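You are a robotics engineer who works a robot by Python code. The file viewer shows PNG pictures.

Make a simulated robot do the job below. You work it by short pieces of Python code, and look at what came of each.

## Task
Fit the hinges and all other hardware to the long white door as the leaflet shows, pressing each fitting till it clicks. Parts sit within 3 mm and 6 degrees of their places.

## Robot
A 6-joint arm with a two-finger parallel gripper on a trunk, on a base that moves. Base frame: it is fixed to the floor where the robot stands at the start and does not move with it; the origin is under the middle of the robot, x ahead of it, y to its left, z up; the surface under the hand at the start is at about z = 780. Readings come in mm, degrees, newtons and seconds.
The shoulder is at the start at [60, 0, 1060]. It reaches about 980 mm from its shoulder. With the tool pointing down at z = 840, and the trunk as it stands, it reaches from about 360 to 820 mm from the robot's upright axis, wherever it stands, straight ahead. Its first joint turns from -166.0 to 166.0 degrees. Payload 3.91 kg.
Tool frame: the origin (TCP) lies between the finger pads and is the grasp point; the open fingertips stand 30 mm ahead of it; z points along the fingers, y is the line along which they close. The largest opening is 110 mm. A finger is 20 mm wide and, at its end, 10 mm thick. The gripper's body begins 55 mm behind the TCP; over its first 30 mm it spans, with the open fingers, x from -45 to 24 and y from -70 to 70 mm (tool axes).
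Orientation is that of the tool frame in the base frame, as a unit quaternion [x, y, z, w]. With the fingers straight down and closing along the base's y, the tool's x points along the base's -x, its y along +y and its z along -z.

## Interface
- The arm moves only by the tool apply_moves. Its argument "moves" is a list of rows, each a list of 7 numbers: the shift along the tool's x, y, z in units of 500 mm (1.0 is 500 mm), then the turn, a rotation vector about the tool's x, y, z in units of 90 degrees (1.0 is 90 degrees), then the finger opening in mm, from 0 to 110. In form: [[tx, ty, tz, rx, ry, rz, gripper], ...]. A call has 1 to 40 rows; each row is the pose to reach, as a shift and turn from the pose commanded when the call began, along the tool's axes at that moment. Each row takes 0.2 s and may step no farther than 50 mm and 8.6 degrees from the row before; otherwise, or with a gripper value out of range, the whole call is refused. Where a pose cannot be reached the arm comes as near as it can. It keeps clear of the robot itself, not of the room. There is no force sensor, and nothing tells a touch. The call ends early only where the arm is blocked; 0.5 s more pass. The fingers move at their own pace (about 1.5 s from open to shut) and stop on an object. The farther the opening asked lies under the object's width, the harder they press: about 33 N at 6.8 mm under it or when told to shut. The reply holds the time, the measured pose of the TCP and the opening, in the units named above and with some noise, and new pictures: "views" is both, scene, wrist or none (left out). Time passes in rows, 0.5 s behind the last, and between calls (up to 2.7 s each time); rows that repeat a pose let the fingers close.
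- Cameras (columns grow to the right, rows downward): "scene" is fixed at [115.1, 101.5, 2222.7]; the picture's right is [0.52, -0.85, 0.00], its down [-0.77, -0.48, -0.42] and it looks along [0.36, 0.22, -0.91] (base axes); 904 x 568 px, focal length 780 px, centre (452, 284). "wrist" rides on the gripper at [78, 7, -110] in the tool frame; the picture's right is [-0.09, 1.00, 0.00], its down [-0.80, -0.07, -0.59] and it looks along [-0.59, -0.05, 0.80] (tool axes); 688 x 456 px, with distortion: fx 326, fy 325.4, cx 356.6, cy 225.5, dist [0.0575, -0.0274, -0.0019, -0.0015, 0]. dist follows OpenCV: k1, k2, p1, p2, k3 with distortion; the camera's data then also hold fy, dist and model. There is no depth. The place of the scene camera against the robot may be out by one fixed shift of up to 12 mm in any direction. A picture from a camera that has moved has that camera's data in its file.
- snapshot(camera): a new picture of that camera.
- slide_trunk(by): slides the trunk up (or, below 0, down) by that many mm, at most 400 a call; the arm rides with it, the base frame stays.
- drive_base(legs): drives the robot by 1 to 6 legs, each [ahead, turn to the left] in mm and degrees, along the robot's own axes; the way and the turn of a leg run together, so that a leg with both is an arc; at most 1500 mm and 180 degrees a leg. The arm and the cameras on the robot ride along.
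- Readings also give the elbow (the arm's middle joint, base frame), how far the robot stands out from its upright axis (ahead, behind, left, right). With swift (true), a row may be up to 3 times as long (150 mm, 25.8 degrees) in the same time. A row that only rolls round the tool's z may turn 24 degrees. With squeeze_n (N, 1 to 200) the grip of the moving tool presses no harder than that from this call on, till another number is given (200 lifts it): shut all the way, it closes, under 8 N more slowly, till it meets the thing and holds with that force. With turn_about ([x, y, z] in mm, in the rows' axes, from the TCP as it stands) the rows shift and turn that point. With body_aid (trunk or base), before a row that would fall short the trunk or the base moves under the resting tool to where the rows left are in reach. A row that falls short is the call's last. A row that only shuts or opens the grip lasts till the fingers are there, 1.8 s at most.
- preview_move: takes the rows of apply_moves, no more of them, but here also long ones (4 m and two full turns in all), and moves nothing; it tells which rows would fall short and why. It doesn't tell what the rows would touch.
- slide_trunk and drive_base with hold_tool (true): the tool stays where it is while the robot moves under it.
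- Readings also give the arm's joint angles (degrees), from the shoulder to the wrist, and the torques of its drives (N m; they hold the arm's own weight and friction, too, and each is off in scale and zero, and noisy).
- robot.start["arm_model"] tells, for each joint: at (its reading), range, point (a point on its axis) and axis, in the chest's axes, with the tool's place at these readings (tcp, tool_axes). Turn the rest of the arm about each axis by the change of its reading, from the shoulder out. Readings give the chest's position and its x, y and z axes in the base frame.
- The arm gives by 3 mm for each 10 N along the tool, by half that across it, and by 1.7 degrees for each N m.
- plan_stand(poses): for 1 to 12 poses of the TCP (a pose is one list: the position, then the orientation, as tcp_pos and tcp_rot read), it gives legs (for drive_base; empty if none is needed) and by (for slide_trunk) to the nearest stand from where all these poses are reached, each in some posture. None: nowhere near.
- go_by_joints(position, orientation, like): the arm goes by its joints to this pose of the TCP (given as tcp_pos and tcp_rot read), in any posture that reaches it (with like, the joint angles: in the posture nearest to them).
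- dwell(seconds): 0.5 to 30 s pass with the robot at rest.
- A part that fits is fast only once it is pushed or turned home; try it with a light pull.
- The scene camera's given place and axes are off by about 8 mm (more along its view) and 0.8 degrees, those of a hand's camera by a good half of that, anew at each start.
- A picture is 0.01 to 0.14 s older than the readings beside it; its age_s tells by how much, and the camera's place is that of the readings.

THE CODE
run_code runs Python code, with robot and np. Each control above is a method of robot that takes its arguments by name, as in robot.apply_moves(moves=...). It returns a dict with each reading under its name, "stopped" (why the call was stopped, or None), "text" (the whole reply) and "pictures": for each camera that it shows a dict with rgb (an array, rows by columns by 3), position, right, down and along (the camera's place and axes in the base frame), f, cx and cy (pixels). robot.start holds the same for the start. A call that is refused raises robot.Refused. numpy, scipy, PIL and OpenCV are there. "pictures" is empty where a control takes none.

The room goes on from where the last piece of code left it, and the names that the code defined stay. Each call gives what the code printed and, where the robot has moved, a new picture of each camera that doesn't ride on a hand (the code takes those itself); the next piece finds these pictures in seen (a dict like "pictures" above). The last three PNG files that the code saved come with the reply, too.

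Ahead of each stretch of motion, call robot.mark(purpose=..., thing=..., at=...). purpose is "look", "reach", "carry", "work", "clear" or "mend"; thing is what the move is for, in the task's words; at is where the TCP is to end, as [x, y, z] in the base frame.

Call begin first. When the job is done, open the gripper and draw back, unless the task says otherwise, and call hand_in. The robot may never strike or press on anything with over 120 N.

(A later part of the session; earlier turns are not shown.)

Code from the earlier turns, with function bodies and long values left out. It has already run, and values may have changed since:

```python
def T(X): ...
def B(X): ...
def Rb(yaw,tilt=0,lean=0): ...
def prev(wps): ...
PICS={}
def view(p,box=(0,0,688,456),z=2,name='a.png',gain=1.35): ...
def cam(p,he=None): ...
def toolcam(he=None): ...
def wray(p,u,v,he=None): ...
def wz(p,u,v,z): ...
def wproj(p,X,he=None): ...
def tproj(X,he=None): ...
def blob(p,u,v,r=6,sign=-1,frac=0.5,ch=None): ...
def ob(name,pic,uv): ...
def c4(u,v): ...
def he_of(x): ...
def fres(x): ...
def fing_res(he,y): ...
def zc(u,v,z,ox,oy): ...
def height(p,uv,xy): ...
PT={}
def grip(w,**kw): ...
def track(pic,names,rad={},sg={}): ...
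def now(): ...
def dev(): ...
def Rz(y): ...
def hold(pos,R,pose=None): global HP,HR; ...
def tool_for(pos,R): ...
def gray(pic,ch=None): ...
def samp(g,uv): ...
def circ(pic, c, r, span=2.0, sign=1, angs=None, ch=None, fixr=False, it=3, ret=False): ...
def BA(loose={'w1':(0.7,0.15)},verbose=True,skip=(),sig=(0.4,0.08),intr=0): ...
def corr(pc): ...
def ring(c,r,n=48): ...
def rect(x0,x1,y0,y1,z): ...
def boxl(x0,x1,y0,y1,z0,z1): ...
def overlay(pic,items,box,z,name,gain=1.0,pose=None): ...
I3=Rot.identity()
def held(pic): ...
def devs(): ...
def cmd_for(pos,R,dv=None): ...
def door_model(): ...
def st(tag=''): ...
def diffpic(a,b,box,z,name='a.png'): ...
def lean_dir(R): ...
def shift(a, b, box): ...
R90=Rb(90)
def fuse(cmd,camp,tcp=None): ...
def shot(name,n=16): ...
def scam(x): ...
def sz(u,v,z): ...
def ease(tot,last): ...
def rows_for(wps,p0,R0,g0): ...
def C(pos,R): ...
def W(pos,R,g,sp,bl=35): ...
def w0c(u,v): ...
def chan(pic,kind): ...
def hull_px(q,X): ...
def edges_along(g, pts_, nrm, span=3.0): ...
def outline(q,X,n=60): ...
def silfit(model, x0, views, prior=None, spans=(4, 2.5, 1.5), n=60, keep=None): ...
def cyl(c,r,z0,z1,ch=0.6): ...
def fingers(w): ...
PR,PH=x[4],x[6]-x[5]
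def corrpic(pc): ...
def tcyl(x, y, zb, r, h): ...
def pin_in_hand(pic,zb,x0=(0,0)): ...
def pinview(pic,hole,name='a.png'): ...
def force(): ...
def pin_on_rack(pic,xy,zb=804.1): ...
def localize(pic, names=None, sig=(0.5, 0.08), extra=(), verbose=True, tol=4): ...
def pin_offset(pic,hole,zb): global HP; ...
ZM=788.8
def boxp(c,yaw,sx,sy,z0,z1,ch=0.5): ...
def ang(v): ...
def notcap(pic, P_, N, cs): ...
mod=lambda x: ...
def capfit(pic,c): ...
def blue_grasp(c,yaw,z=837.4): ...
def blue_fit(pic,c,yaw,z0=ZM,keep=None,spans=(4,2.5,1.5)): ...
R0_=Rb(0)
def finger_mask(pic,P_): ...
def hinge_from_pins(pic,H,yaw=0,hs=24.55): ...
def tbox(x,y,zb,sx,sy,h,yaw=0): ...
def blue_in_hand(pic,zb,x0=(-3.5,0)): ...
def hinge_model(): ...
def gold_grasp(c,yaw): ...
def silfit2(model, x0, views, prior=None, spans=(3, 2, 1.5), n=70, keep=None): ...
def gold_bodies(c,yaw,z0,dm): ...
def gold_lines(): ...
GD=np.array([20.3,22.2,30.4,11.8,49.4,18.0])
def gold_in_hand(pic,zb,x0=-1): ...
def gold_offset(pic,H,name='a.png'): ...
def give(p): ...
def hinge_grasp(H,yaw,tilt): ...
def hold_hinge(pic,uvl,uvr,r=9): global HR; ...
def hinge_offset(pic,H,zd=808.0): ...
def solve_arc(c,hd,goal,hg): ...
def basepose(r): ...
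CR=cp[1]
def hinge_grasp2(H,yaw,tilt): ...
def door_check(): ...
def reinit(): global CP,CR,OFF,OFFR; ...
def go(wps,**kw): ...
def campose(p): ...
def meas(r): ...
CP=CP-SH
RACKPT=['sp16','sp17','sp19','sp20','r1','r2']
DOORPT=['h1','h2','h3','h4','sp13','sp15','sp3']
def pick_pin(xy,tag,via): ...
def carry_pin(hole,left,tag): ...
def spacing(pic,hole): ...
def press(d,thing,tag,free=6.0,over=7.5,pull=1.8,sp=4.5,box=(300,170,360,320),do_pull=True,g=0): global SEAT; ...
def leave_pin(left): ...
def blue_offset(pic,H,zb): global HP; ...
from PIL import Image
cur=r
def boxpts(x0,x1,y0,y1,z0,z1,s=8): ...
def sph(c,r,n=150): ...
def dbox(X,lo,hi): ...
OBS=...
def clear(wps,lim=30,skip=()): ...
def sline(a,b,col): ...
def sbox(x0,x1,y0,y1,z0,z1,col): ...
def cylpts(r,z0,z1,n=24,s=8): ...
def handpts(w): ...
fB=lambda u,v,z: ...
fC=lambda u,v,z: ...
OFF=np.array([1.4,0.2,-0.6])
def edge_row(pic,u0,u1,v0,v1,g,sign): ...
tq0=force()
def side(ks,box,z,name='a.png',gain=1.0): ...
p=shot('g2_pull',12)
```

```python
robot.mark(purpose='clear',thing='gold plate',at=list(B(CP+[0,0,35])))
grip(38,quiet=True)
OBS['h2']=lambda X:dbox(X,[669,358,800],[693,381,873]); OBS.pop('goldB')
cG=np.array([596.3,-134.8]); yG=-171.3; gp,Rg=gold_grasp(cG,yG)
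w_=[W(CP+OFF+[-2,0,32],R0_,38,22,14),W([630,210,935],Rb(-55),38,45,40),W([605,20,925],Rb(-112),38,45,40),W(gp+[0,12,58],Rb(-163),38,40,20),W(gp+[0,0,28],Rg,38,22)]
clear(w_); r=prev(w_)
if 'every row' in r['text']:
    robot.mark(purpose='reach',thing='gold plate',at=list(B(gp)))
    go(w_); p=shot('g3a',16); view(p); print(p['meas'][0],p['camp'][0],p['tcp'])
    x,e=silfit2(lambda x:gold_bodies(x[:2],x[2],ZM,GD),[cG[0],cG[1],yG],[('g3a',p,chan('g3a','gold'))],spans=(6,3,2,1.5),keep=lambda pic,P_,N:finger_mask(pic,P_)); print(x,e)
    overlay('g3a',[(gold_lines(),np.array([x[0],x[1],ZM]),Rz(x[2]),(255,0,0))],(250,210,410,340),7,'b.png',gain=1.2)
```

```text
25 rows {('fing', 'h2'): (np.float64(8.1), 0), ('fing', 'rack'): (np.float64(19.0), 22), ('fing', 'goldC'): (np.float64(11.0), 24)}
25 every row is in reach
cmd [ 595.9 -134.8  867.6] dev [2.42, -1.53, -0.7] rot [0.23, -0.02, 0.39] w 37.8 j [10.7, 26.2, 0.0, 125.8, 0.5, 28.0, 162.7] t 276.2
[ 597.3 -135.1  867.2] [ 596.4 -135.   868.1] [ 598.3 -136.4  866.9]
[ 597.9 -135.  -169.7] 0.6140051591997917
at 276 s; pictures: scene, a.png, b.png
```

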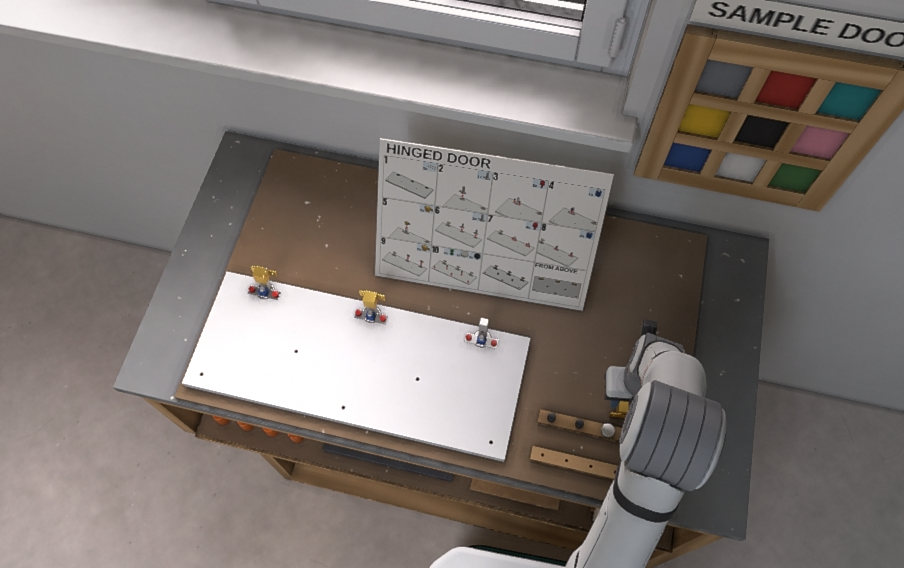

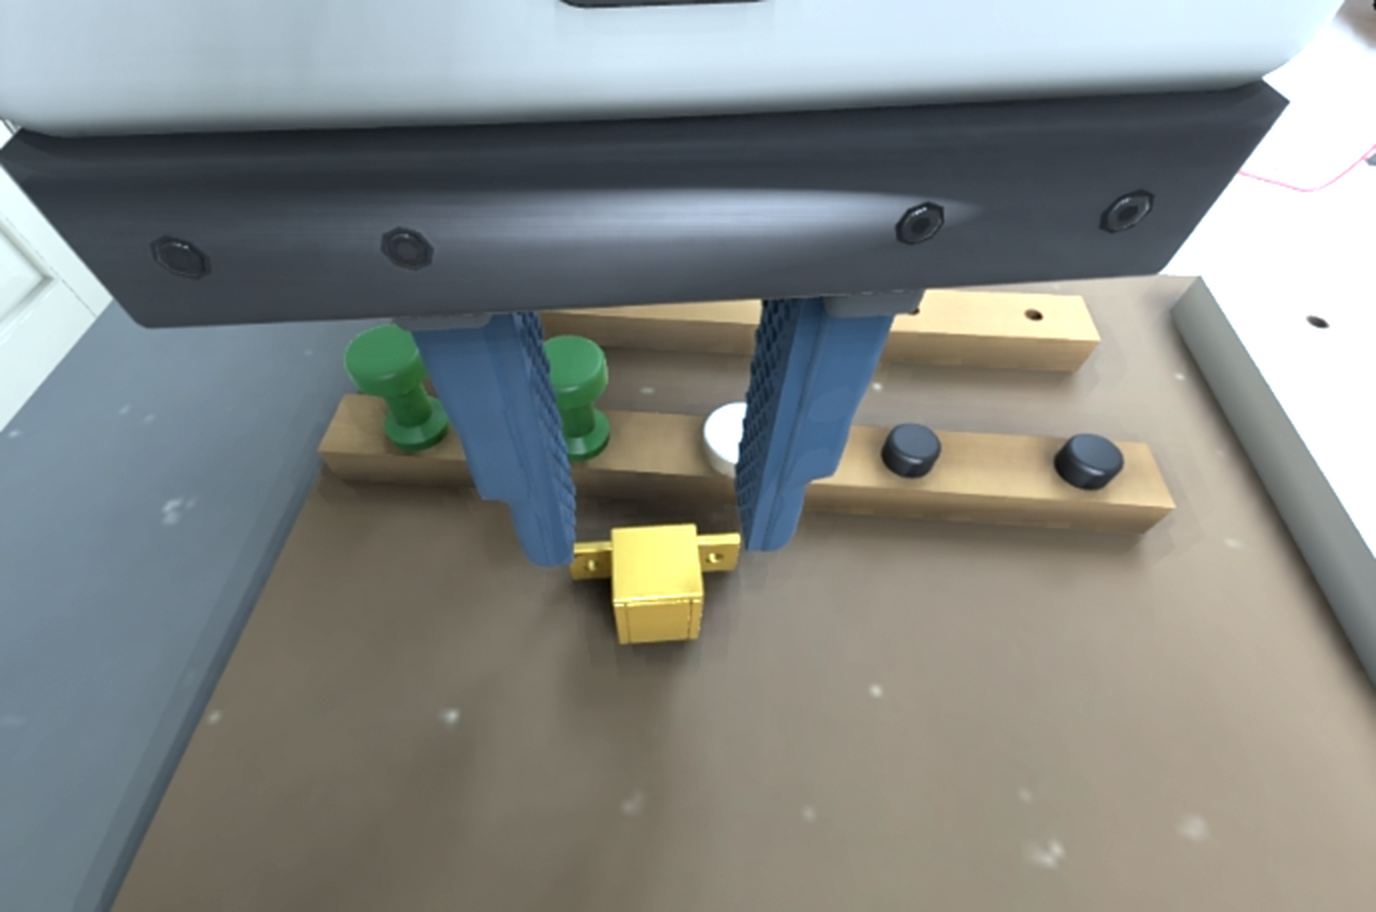

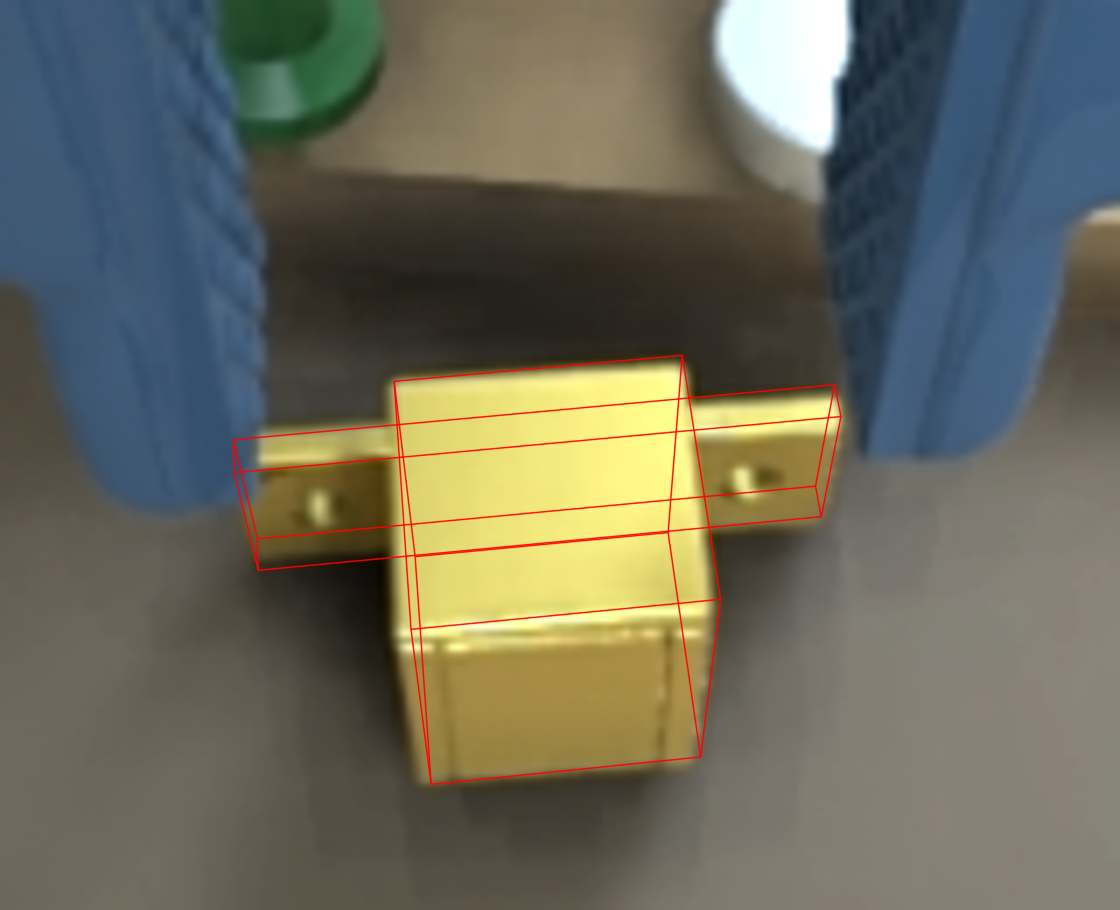

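```python
gp,Rg=gold_grasp([598.2,-135.3],-171.2); gp[2]=839.0
go([W(gp,Rg,35,14)]); grip(0)
p=shot('g3c',12); zb=p['meas'][0][2]-ZM; print('zb',zb,p['camp'][0],p['tcp']); print(gold_in_hand('g3c',zb))
if 20.5<cur['gripper_width']<23:
    H3=np.array([665.3,148.8,810.]); PO=np.array([H3[0]+15,H3[1],869.]); hov=PO+[-1.2,0,65]
    robot.mark(purpose='carry',thing='gold plate',at=list(B(hov)))
    w_=[W(gp+[4,0,55],Rb(-168),0,25,25),W([625,-40,930],Rb(-112),0,45,40),W([650,60,946],Rb(-55),0,45,40),W(hov,R0_,0,30)]
    clear(w_); r=prev(w_)
    if 'every row' in r['text']:
        go(w_); p=shot('g3d',16); print(p['meas'][0],p['camp'][0],p['tcp'])
        print(gold_in_hand('g3d',zb))
        HP=np.array([gold_in_hand('g3d',zb)[0],0.1,zb]); d=gold_offset('g3d',H3); print(d)
        side(('g1d','g2d','g3d'),(300,220,360,380),6,'b.png')
```

```text
cmd [ 597.8 -135.3  839.6] dev [3.05, -1.02, 0.2] rot [0.23, -0.02, 0.29] w 35.0 j [10.6, 30.1, 0.0, 125.6, 0.6, 24.3, 162.7] t 277.6
cmd [ 597.8 -135.3  839.6] dev [4.32, -0.07, 0.6] rot [0.23, -0.02, 0.29] w 21.9 j [10.6, 30.0, 0.0, 125.5, 0.6, 24.4, 162.7] t 278.4
zb 50.72387591617189 [ 599.2 -135.6  840.4] [ 602.1 -135.4  840.2]
(np.float64(-2.5525636576490593), 0.36226203284484293)
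25 rows {('fing', 'goldC'): (np.float64(0.0), 0), ('fing', 'rack'): (np.float64(23.3), 0)}
25 every row is in reach
cmd [677.7 148.6 934.6] dev [1.89, -0.01, 0.3] rot [0.19, -0.26, 0.33] w 21.9 j [-21.9, 31.9, 0.0, 99.9, 0.1, 47.9, 24.3] t 283.9
[679.  148.8 934.3] [677.9 149.2 934.8] [679.6 148.6 934.9]
(np.float64(-1.8407002261108398), 0.3746562546135741)
hinge [664.9, 148.71, 0.03, 5.76, 811.58, 810.66] 0.1 post [679.9 148.7 869. ] gold [680.9 149.  883.6] tcp [679.  148.8 934.3]
[ -1.   -0.3 -14.6]
at 284 s; pictures: scene, a.png, b.png
```

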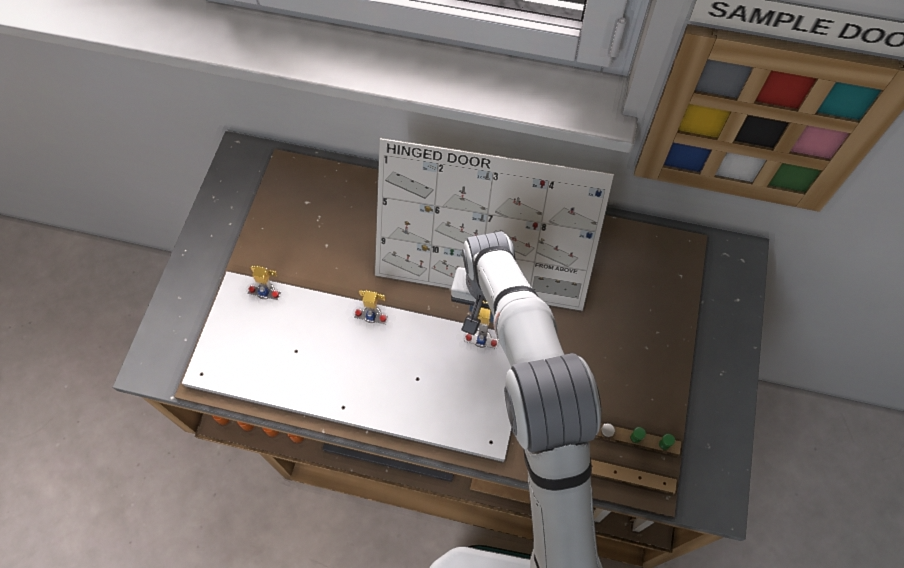

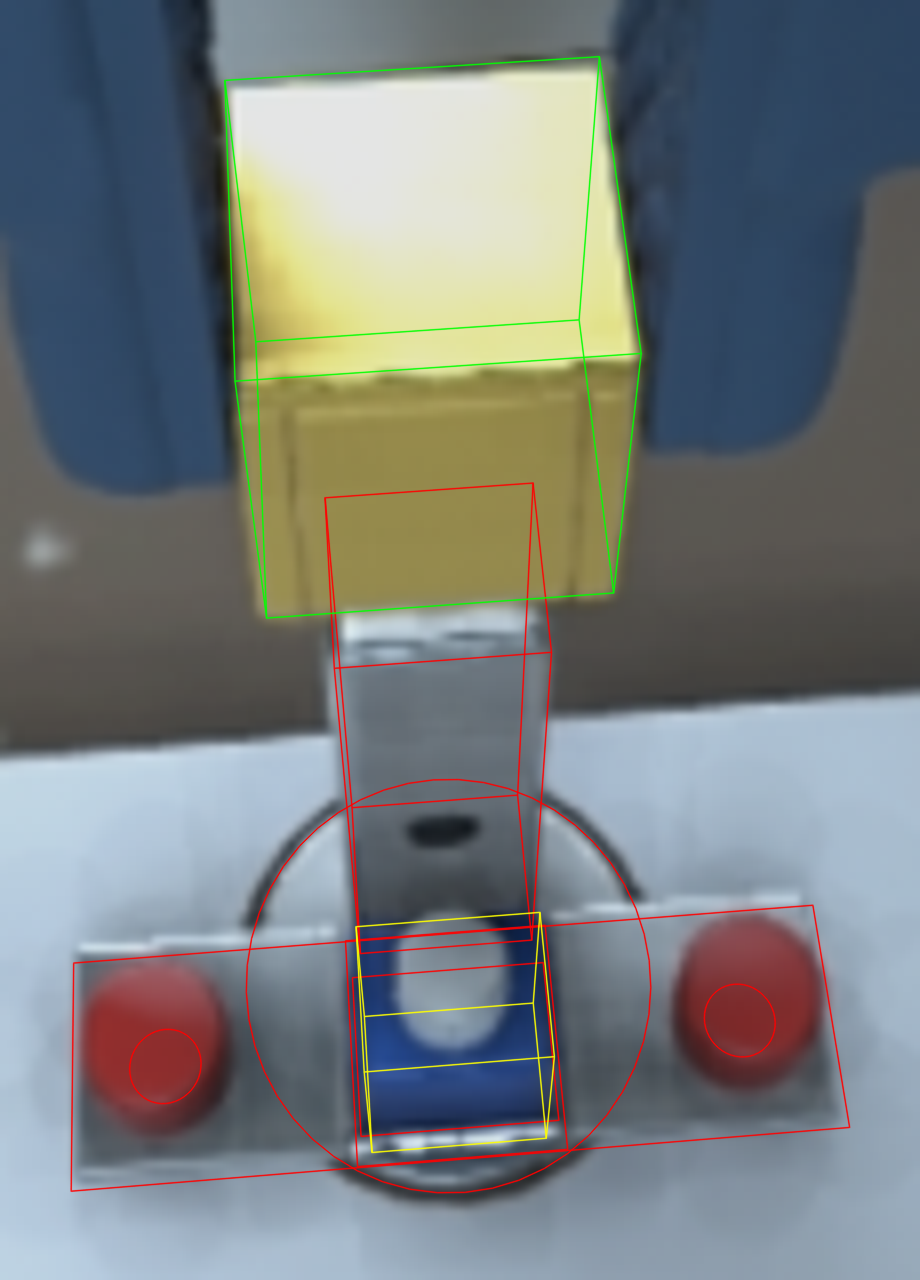

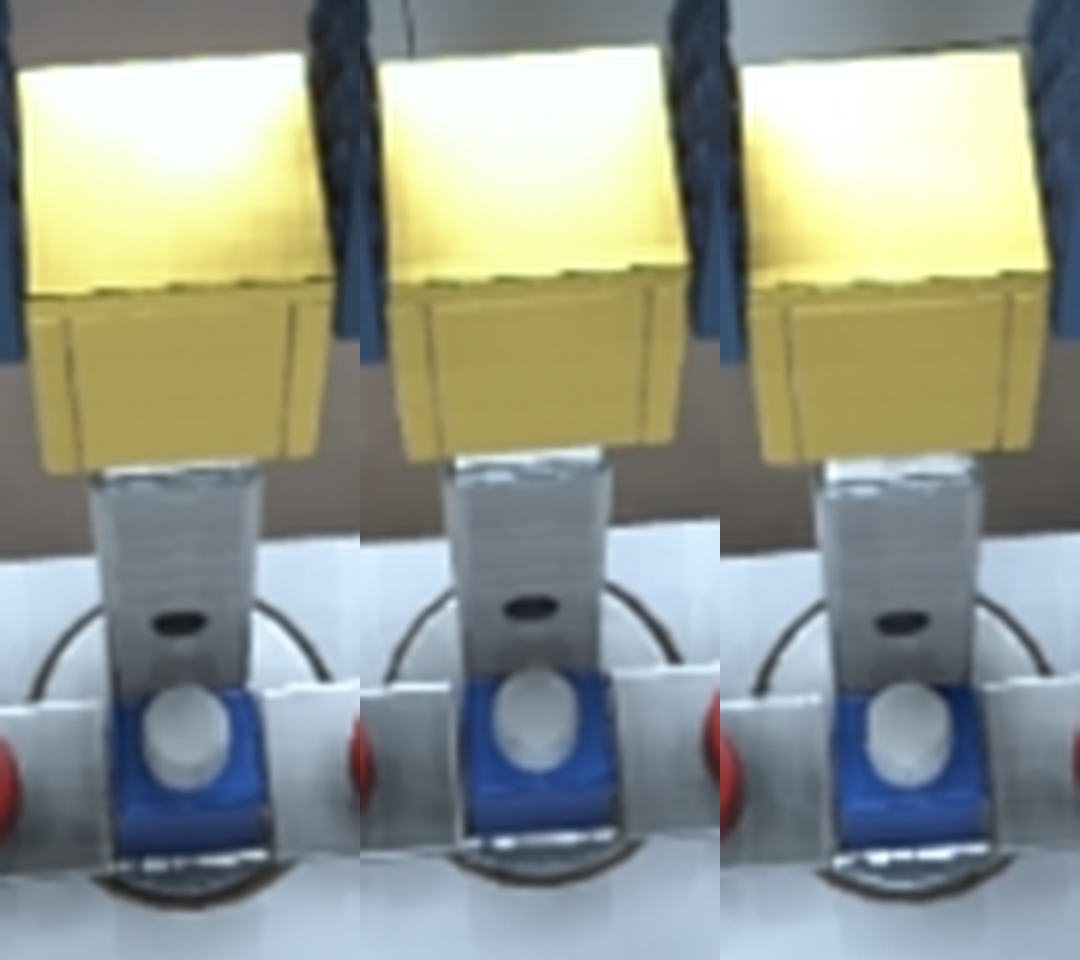

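```python
robot.mark(purpose='work',thing='gold plate',at=list(B(CP+OFF+[-0.9,-0.2,-40.2])))
tq0=force(); b=CP+[-0.9,-0.2,0]
go([(b+[0,0,-7],CR,0,8,1),(b+[0,0,-22],CR,0,5)],quiet=True)
p=shot('g3e',12); gv=give(p); print(gv,force()-tq0)
if gv[2]<3:
    press(np.array([0.3,0,-18.6]),'gold plate','g3',free=10,box=(290,215,370,345))
    if 'g3_pull' in PICS:
        print(shift('g3_press','g3_pull',(312,305,350,345)),shift('g3_press','g3_pull',(305,225,355,292)))
        side(('g1_pull','g2_pull','g3_pull'),(300,220,360,360),7,'b.png')
else: side(('g2e','g3e'),(290,220,370,380),6)
```

```text
[ 0.8 -0.   0.2] [-1.3  1.2]
press: give [ 0.6 -0.2  8.4] of 7.5 torque [10.6  5.6] w 21.9
pull: give [ 0.7 -0.2 -1.1] of -1.8 torque [-3.7 -1. ] t 288.4
[0.1 0.1] [-0. -0.]
at 288 s; pictures: scene, a.png, b.png
```

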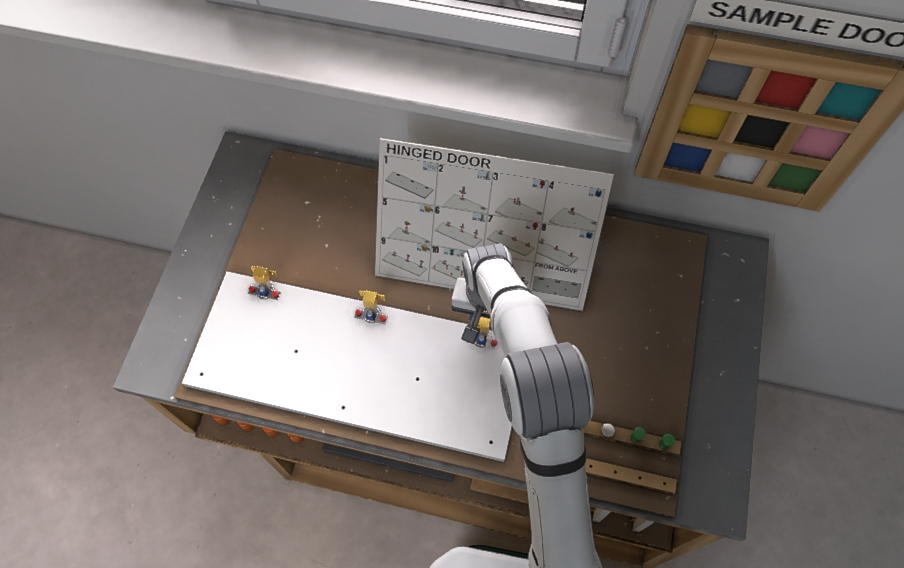

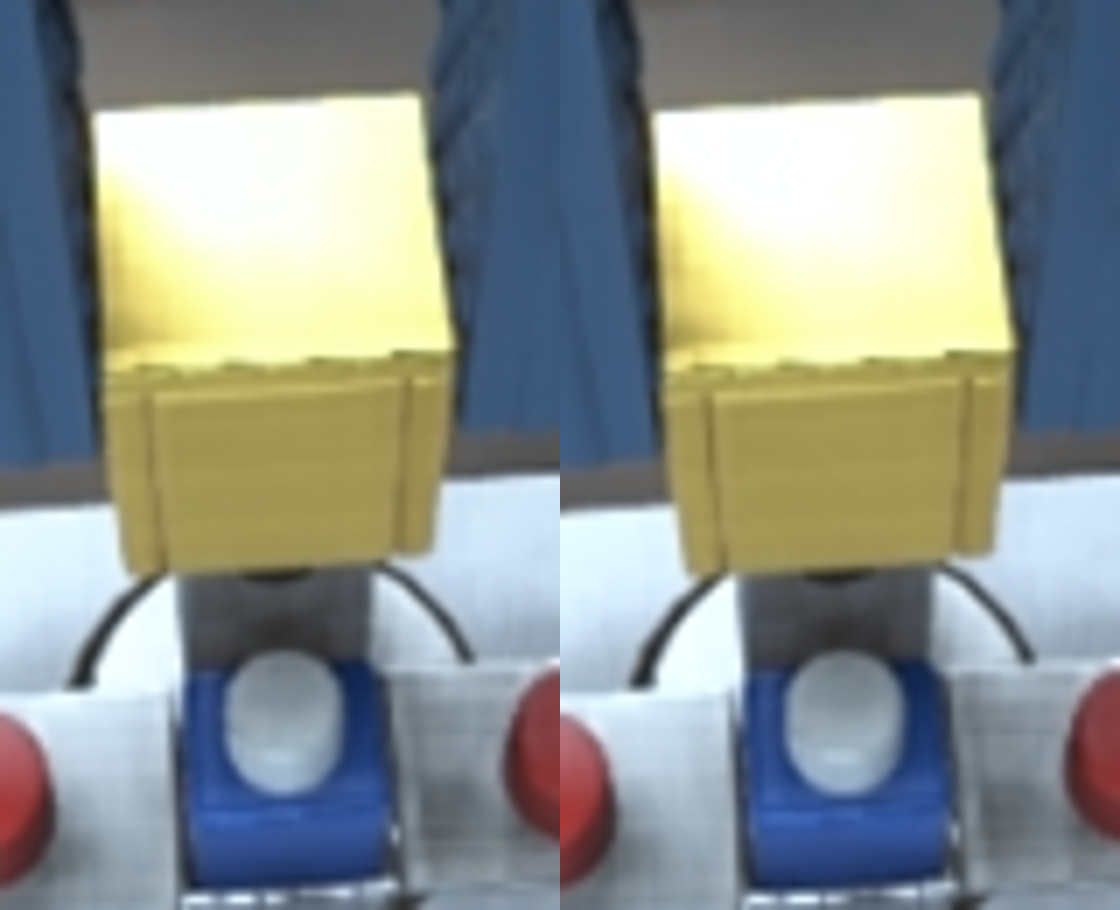

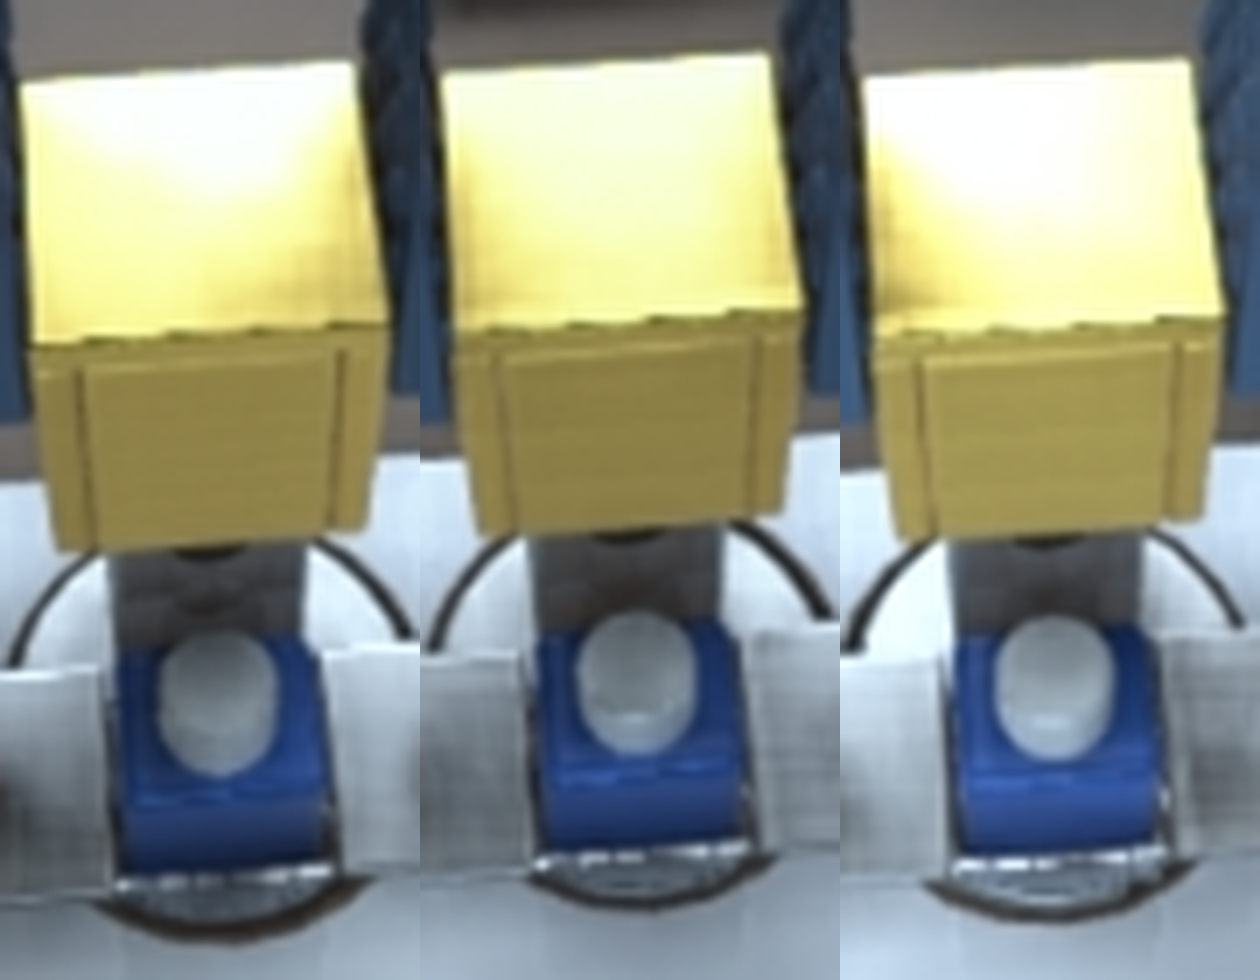

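```python
view('d0',(440,120,688,250),5,'a.png',gain=1.0)
view('g3a',(150,150,330,250),7,'b.png',gain=1.2)
view('g3a',(330,180,600,280),5,'c.png',gain=1.2)
print({k:np.round(v,1).tolist() for k,v in PT.items()}); print(RACKPT,DOORPT,PH,PR)
```

```text
{'A_near': [947.6, 578.1, 801.8], 'A_far': [996.6, 576.2, 801.7], 'B_l': [962.5, 474.7, 801.8], 'B_r': [936.9, 433.0, 801.7], 'sp1': [925.1, 504.3, 788.5], 'sp2': [904.5, 483.7, 788.4], 'sp3': [893.1, 578.7, 788.5], 'B_dot': [956.4, 449.8, 829.2], 'sp4': [1003.2, 541.3, 788.5], 'sp5': [985.3, 541.3, 788.5], 'sp6': [996.6, 642.7, 788.5], 'sp7': [950.8, 708.0, 779.3], 'sp8': [896.1, 401.6, 788.5], 'c1': [670.0, 589.2, 807.6], 'c1R': [663.9, 564.7, 807.7], 'sp9': [811.4, 724.4, 779.3], 'sp10': [850.4, 735.4, 779.3], 'sp11': [865.5, 782.3, 779.2], 'sp12': [775.4, 752.7, 779.3], 'sp13': [811.9, 650.2, 788.5], 'h3': [477.1, 650.0, 807.6], 'sp14': [543.7, 719.0, 779.3], 'sp15': [803.9, 507.1, 788.5], 'sp16': [504.2, -61.5, 788.5], 'sp17': [512.7, -74.7, 788.5], 'sp18': [561.9, 39.0, 788.5], 'sp19': [643.0, -3.3, 788.5], 'sp20': [617.0, -75.0, 788.5], 'C_n': [916.4, -218.2, 801.8], 'sp21': [983.2, -151.0, 788.5], 'sp22': [989.0, -218.1, 788.5], 'sp23': [1013.0, -296.2, 779.3], 'sp24': [944.0, -39.2, 788.5], 'sp25': [904.3, -210.3, 788.5], 'r1': [479.1, -6.6, 804.1], 'r2': [478.9, -50.5, 804.1], 'h1': [562.6, 489.8, 808.0], 'h2': [562.0, 250.0, 808.0], 'h4': [477.2, 370.2, 808.0], 'h5': [477.2, 90.0, 808.0]}
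['sp16', 'sp17', 'sp19', 'sp20', 'r1', 'r2'] ['h1', 'h2', 'h3', 'h4', 'sp13', 'sp15', 'sp3'] 8.950774332172841 5.743620448613534
at 288 s; pictures: a.png, b.png, c.png
```

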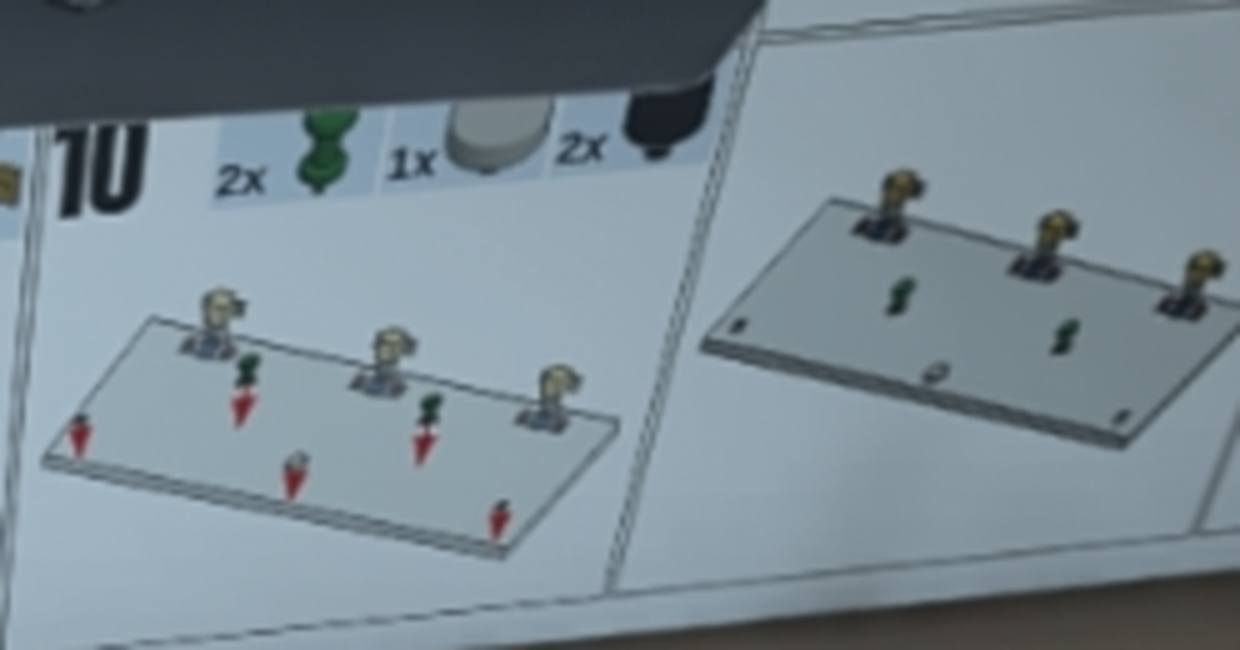

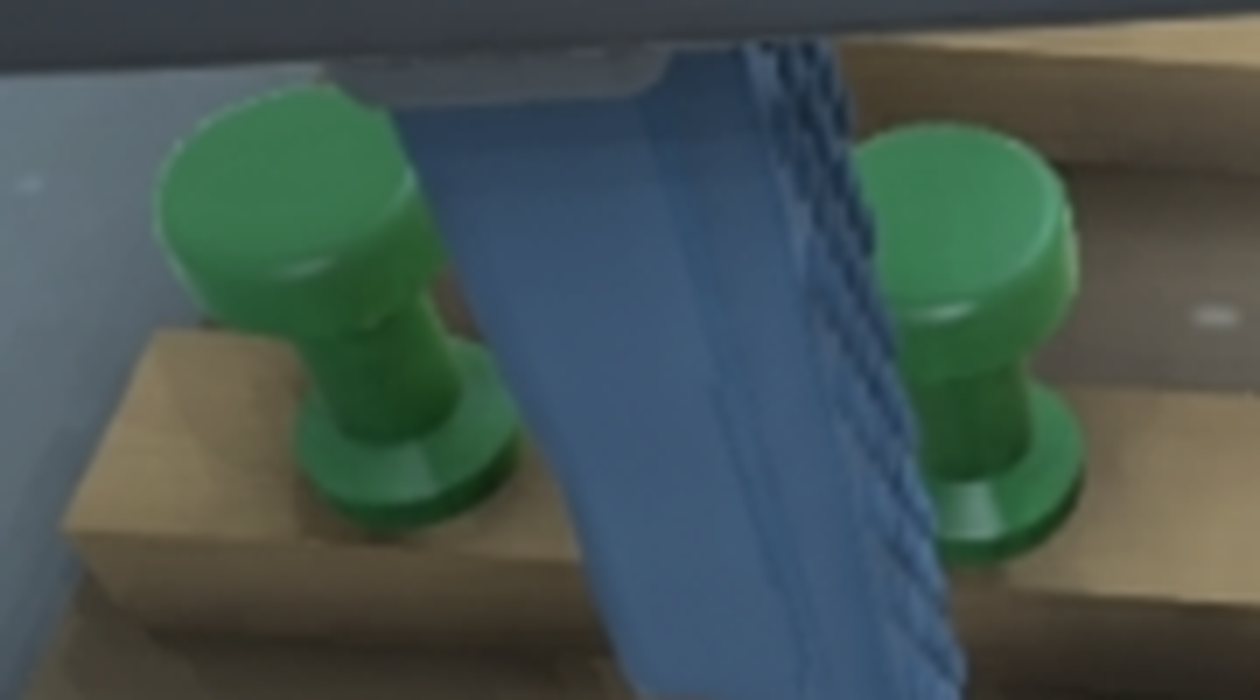

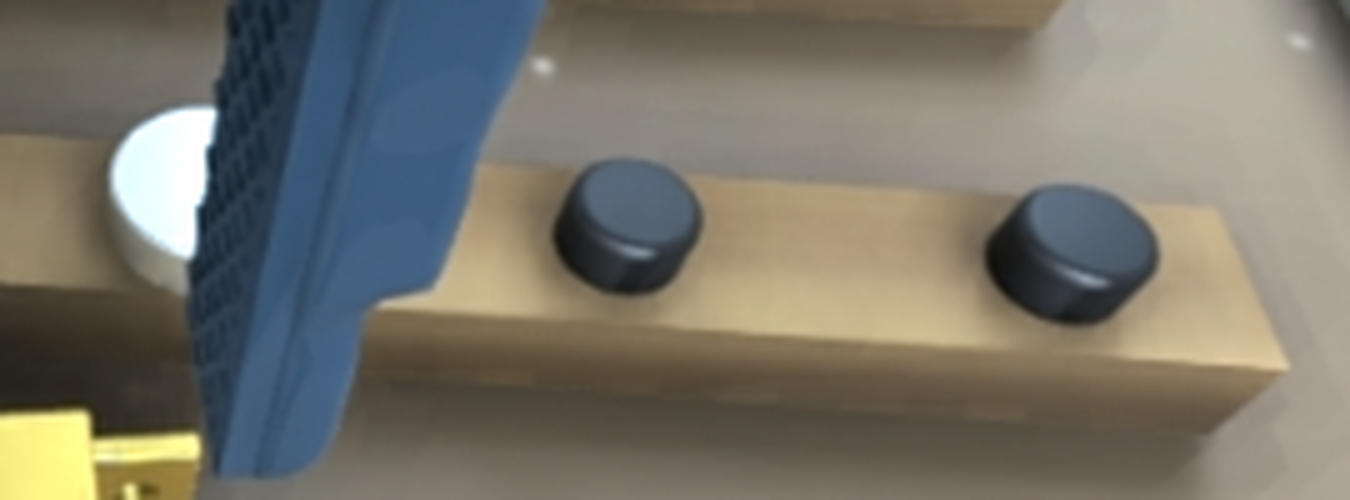

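```python
KN=dict(k1=(549,-9,810),k2=(549,-61,810),w=(549,-113,810),gr1=(549,-165,835),gr2=(549,-218,835))
VIS={}
for nm,c in KN.items():
    c=np.array(c,float); VIS[nm]=[]
    for k,p in PICS.items():
        if k.endswith('_'): continue
        cp=cam(p); v=c-cp['position']; dist=np.linalg.norm(v)
        if v@cp['along']/dist<0.62 or dist>300: continue
        uv=wproj(p,c)[0]
        if 20<uv[0]<668 and 175<uv[1]<436 and finger_mask(k,uv[None])[0]: VIS[nm].append((k,int(uv[0]),int(uv[1]),int(dist)))
    print(nm,VIS[nm])
def tiles(nm,name,half=45,z=3,sel=None):
    L=[v for v in VIS[nm] if sel is None or v[0] in sel]; im=Image.new('RGB',(2*half*z*min(len(L),5),2*half*z*((len(L)+4)//5)))
    for i,(k,u,v,d_) in enumerate(L):
        a_=Image.fromarray(np.clip(PICS[k]['flip']*1.2,0,255).astype(np.uint8)).crop((u-half,v-half,u+half,v+half)).resize((2*half*z,2*half*z),Image.BICUBIC); im.paste(a_,(2*half*z*(i%5),2*half*z*(i//5)))
    im.save(name)
tiles('k2','a.png'); tiles('w','b.png'); tiles('gr1','c.png',half=60,z=2)
```

```text
k1 [('p1a', 455, 294, 205), ('p1b', 475, 250, 169), ('p1c', 474, 250, 170), ('p2b', 449, 184, 193), ('p2c', 448, 184, 193), ('p3a', 409, 202, 243), ('b2a', 45, 368, 206), ('g3a', 544, 228, 237), ('g3c', 570, 195, 221)]
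k2 [('p1a', 490, 395, 192), ('p1b', 524, 368, 153), ('p1c', 523, 368, 153), ('p2b', 482, 267, 166), ('p2c', 482, 266, 165), ('p3a', 428, 265, 215), ('p3b', 454, 193, 188), ('p3c', 456, 193, 187), ('g3a', 454, 223, 216), ('g3c', 470, 189, 198)]
w [('p2b', 536, 396, 152), ('p2c', 535, 395, 151), ('p3a', 453, 351, 197), ('p3b', 491, 282, 162), ('p3c', 492, 281, 162), ('p4b', 459, 206, 184), ('p4c', 460, 205, 183)]
gr1 [('p3b', 598, 410, 130), ('p3c', 600, 409, 129), ('p4b', 527, 271, 140), ('p4c', 529, 271, 140), ('p5b', 481, 183, 161), ('p5c', 481, 183, 161), ('g3a', 282, 185, 190)]
gr2 [('p5b', 537, 294, 136), ('p5c', 537, 294, 136), ('p6b', 490, 198, 156), ('p6c', 490, 198, 156), ('g3a', 191, 180, 207)]
at 288 s; pictures: a.png, b.png, c.png
```

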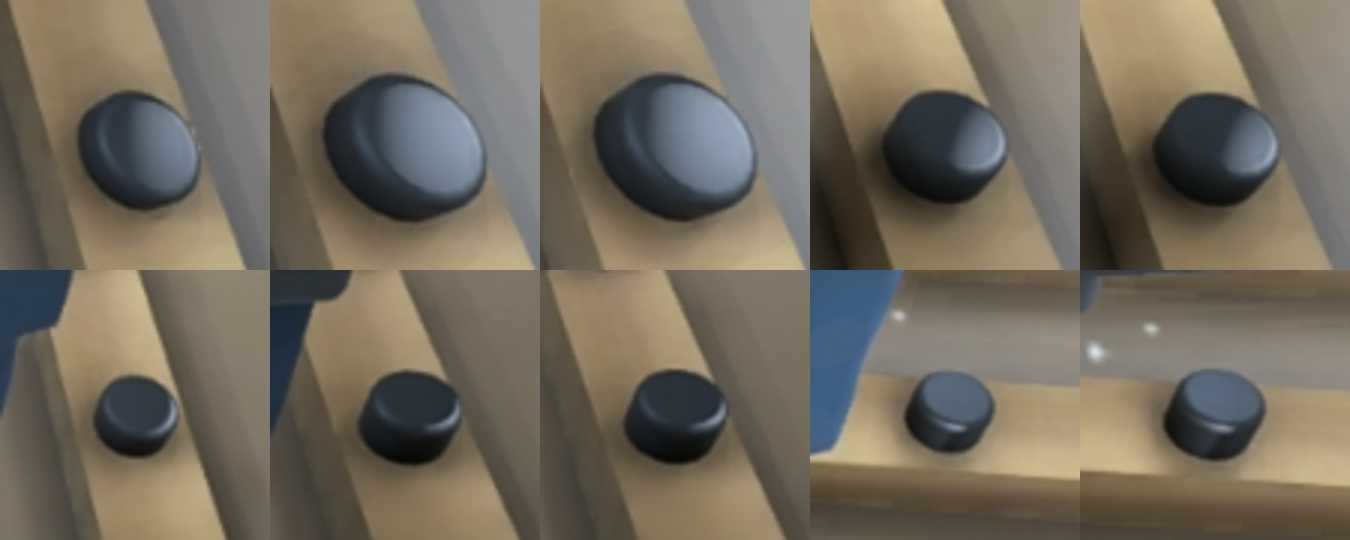

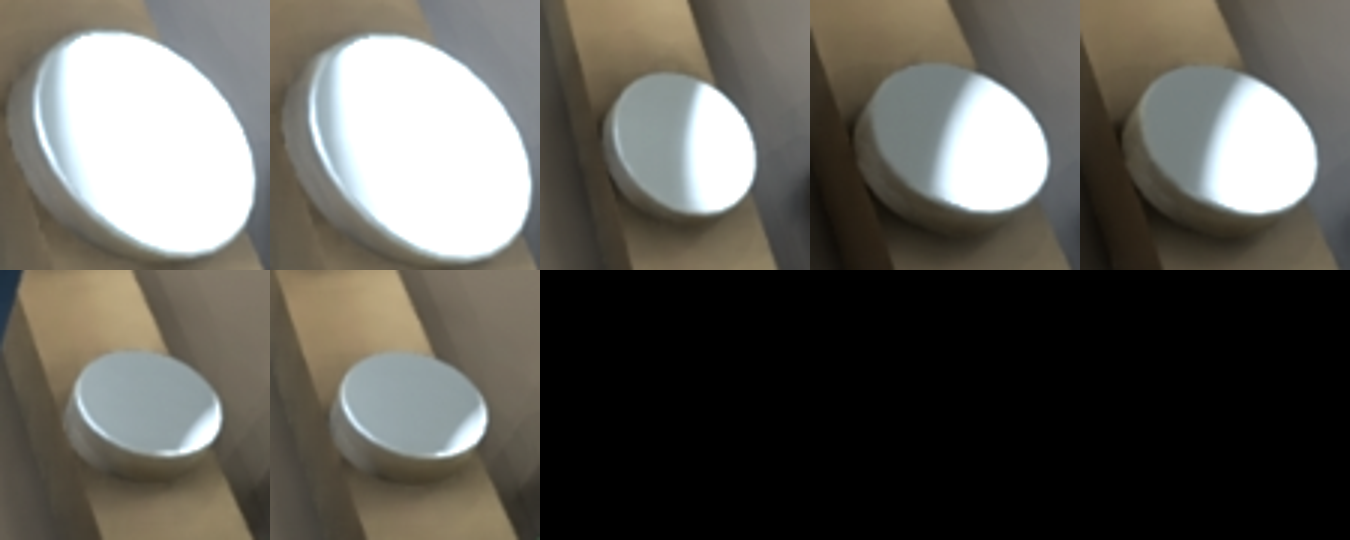

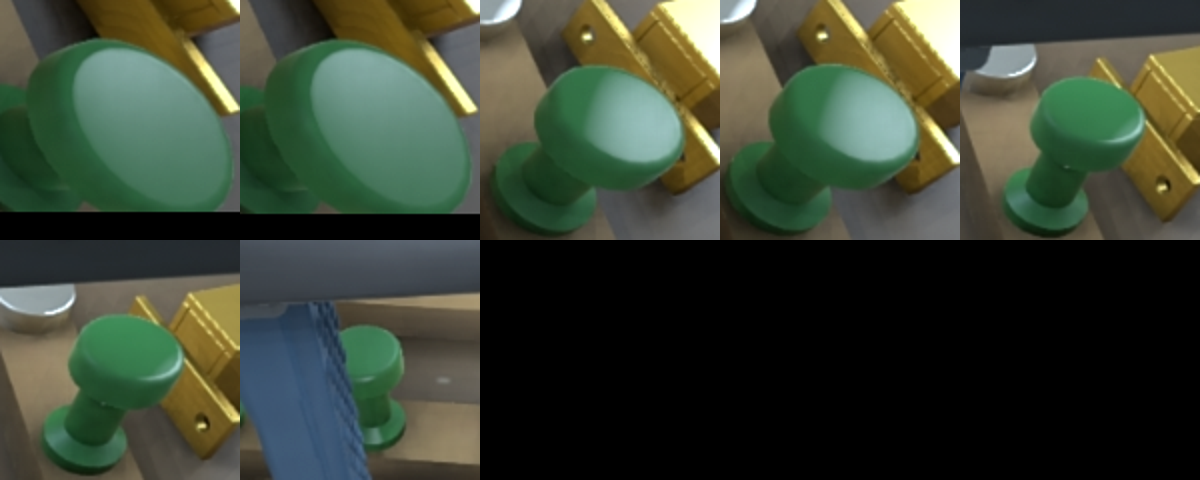

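```python
for k in ['p1c','p2c','p3a','p3c','p4c','p5c','p6c','g3a','g3c']:
    q=PICS[k]; print(k,'prior' in q,np.round(q['meas'][0],1),end=' | ')
print()
for k in ('g3a','g3c'): localize(k,RACKPT+['sp18','h5'],sig=(1.5,0.2),tol=5)
def chanK(pic):
    im=PICS[pic]['flip'].astype(float); return (im[...,2]-im[...,0])/(im[...,0]+im[...,2]+20)
fm=lambda pic,P_,N:finger_mask(pic,P_)&(P_[:,1]>168)&(P_[:,1]<451)
FIT={}
for nm,pics in (('k1',['p1a','p1c','p2c','g3a','g3c']),('k2',['p1c','p2c','p3a','p3c','g3a','g3c'])):
    x,e=silfit(lambda x:[cyl(x[:2],x[2],x[3],x[4],1.0)],[KN[nm][0],KN[nm][1],8,805,814],[(k,PICS[k],chanK(k),[0]) for k in pics],keep=fm,spans=(6,4,2.5,1.5)); print(nm,np.round(x,2).tolist(),e); FIT[nm]=x
x,e=silfit(lambda x:[cyl(x[:2],x[2],x[3],x[4],1.0)],[549,-113,13,805,814],[(k,PICS[k],chanK(k),[0]) for k in ['p2c','p3a','p3c','p4c','g3a']],keep=fm,spans=(6,4,2.5,1.5)); print('w',np.round(x,2).tolist(),e); FIT['w']=x
def green_bodies(c,rh,z1,hh,rb,z0,hb=2.5,rs=5.5):
    return [cyl(c,rh,z1-hh,z1,1.0),cyl(c,rs,z0+hb,z1-hh),cyl(c,rb,z0,z0+hb)]
for nm,pics in (('gr1',['p4c','p5c','g3a']),('gr2',['p5c','p6c','g3a'])):
    x,e=silfit2(lambda x:green_bodies(x[:2],*x[2:7],rs=x[7]),[KN[nm][0],KN[nm][1],11,840,8,10,805,5.5],[(k,PICS[k],chan(k,'green')) for k in pics],keep=fm,spans=(8,5,3,2,1.5)); print(nm,np.round(x,2).tolist(),e); FIT[nm]=x
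x=FIT['gr1']; L=[ring([0,0,x[3]],x[2]-1,48),ring([0,0,x[3]-x[4]],x[2],48),ring([0,0,x[6]],x[5],48),ring([0,0,x[6]+2.5],x[5],48)]
overlay('p5c',[(L,np.array([x[0],x[1],0]),I3,(255,0,0))],(425,150,525,250),8,'a.png',gain=1.3)
x=FIT['k2']; L=[ring([0,0,x[4]],x[2]-1,48),ring([0,0,x[3]],x[2],48)]
overlay('g3c',[(L,np.array([x[0],x[1],0]),I3,(255,0,0))],(440,160,500,220),10,'b.png',gain=1.3)
x=FIT['w']; L=[ring([0,0,x[4]],x[2]-1,48),ring([0,0,x[3]],x[2],48)]
overlay('p4c',[(L,np.array([x[0],x[1],0]),I3,(255,0,0))],(420,165,500,245),8,'c.png',gain=1.3)
```

```text
p1c False [479.8  -7.6 837.6] | p2c True [479.8 -50.7 837. ] | p3a True [485.3 -78.9 885.4] | p3c True [478.5 -94.4 836. ] | p4c True [ 478.3 -138.3  837. ] | p5c True [ 479.5 -182.4  836.9] | p6c True [ 479.1 -226.5  836.8] | g3a False [ 597.3 -135.1  867.2] | g3c False [ 599.8 -135.3  839.5] | 
g3a loc [0.1, -1.57, -0.54, 0.34, 0.04, 0.01] ['sp16', 'sp17', 'sp19', 'sp20', 'r1', 'sp18', 'h5'] res [0.3, 0.4, 0.0, 0.3, 1.0, 0.5, 1.7] tcp [597.41, -136.64, 866.66]
g3c loc [0.07, -0.8, 0.28, 0.06, -0.12, -0.04] ['sp16', 'sp17', 'sp19', 'sp20', 'sp18'] res [0.2, 0.2, 0.1, 0.2, 0.3] tcp [599.85, -136.09, 839.81]
k1 [549.01, -9.91, 7.33, 804.94, 813.36] 0.2613447102538548
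k2 [548.85, -61.74, 7.34, 804.77, 813.33] 0.29969112200743014
w [548.92, -113.74, 12.0, 803.99, 813.72] 0.29613497782262355
gr1 [548.84, -165.59, 10.68, 839.7, 8.31, 10.05, 805.94, 5.54] 0.26464707612348093
gr2 [549.44, -217.33, 10.65, 839.92, 8.48, 10.12, 805.79, 5.58] 0.34829259422393477
at 288 s; pictures: a.png, b.png, c.png
```

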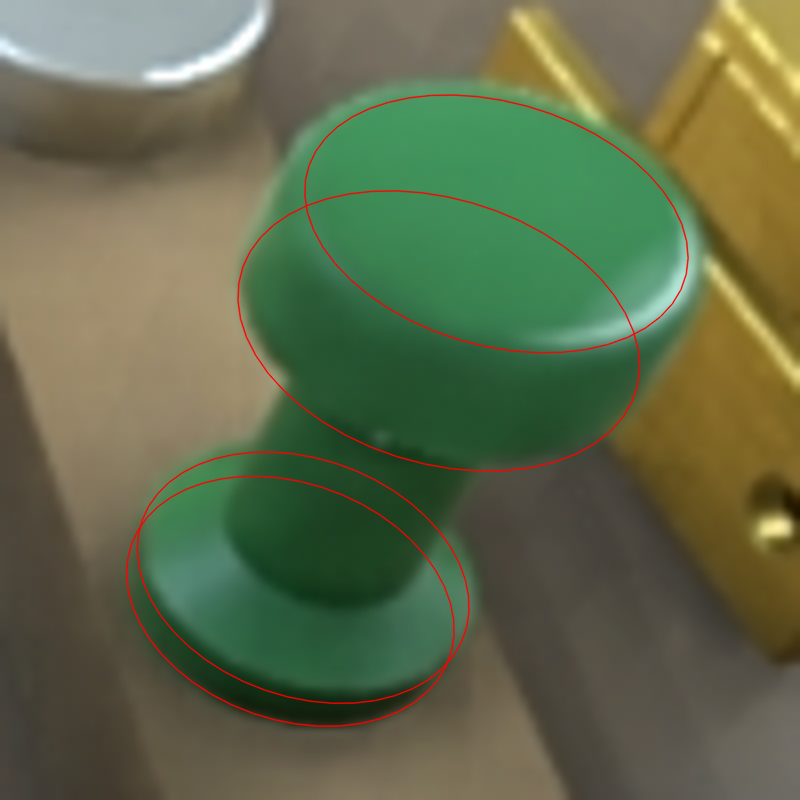

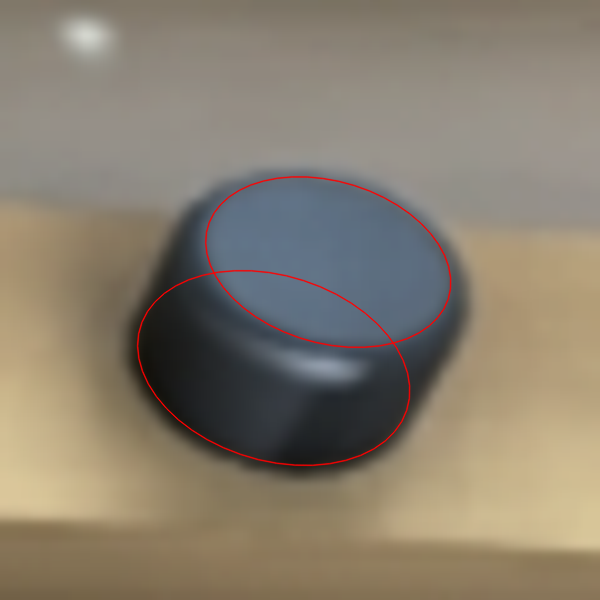

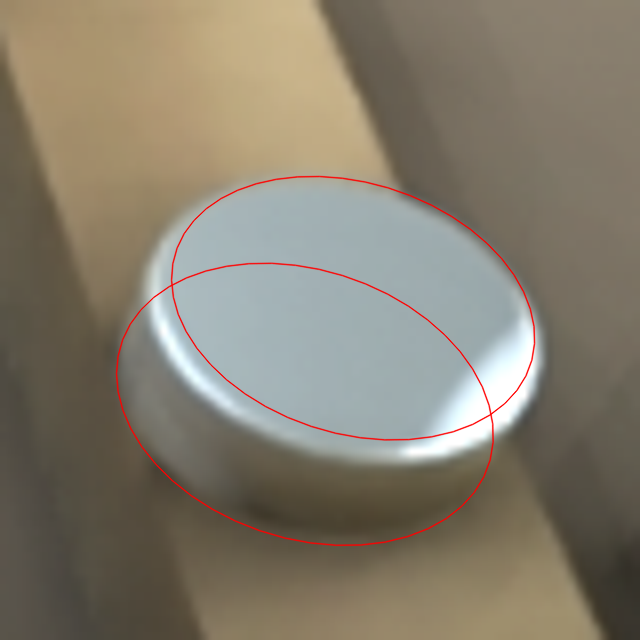

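```python
robot.mark(purpose='clear',thing='gold plate',at=list(B(CP+[0,0,32])))
grip(38,quiet=True)
OBS['h3']=lambda X:dbox(X,[669,138,800],[693,161,873]); OBS.pop('goldC'); OBS['rack']=lambda X:dbox(X,[535,-245,780],[563,15,804.3])
KP=dict(k1=np.array([549,-9.8]),k2=np.array([549,-61.7]),w=np.array([549,-113.7]),gr1=np.array([549,-165.6]),gr2=np.array([549.1,-217.5])); ZR=804.3
first=(CP+[-2,0,32],CR,38,22,14)
OFF=np.array([2.0,-0.6,0.1])
gk=np.array([*KP['gr1'],856.])
w_=[first,W([600,-20,925],Rb(45),36,45,50),W(gk+[0,6,52],Rb(85),36,40,18),W(gk+[0,0,26],R90,36,20)]
clear(w_); r=prev(w_)
def green_fit(pic,c,z0=ZR):
    return silfit2(lambda x:green_bodies(x[:2],10.7,z0+35.5,8.4,10.1,z0+1.2),list(c),[(pic,PICS[pic],chan(pic,'green'))],keep=fm,spans=(5,3,2,1.5))
GL=[ring([0,0,35.5],9.7,48),ring([0,0,27.1],10.7,48),ring([0,0,0.5],10.1,48)]
if 'every row' in r['text']:
    robot.mark(purpose='reach',thing='green knob',at=list(B(gk)))
    go(w_); p=shot('n1a',16); view(p); print(p['meas'][0],p['camp'][0],p['tcp']); localize('n1a',RACKPT+['sp18'],sig=(1.0,0.15),tol=5)
    x,e=green_fit('n1a',KP['gr1']); print(x,e)
    overlay('n1a',[(GL,np.array([x[0],x[1],ZR]),I3,(255,0,0))],(280,230,380,350),7,'b.png',gain=1.2)
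```

```text
16 rows {('fing', 'h3'): (np.float64(6.8), 0)}
16 every row is in reach
cmd [ 547.  -165.   881.9] dev [4.67, -1.83, -1.1] rot [0.16, -0.03, 0.03] w 35.6 j [16.1, 20.7, 0.0, 132.6, 0.2, 26.7, -103.6] t 292.8
[ 549.9 -165.8  881.4] [ 551.  -165.5  880.3] [ 551.7 -166.8  880.8]
n1a loc [0.53, -2.99, 1.23, 0.0, 0.06, -0.1] ['sp16', 'sp17', 'sp20', 'r2'] res [4.2, 1.2, 1.8, 2.8] tcp [550.46, -168.82, 882.66]
[ 549.5 -167.7] 0.1892925483693091
at 293 s; pictures: scene, a.png, b.png
```

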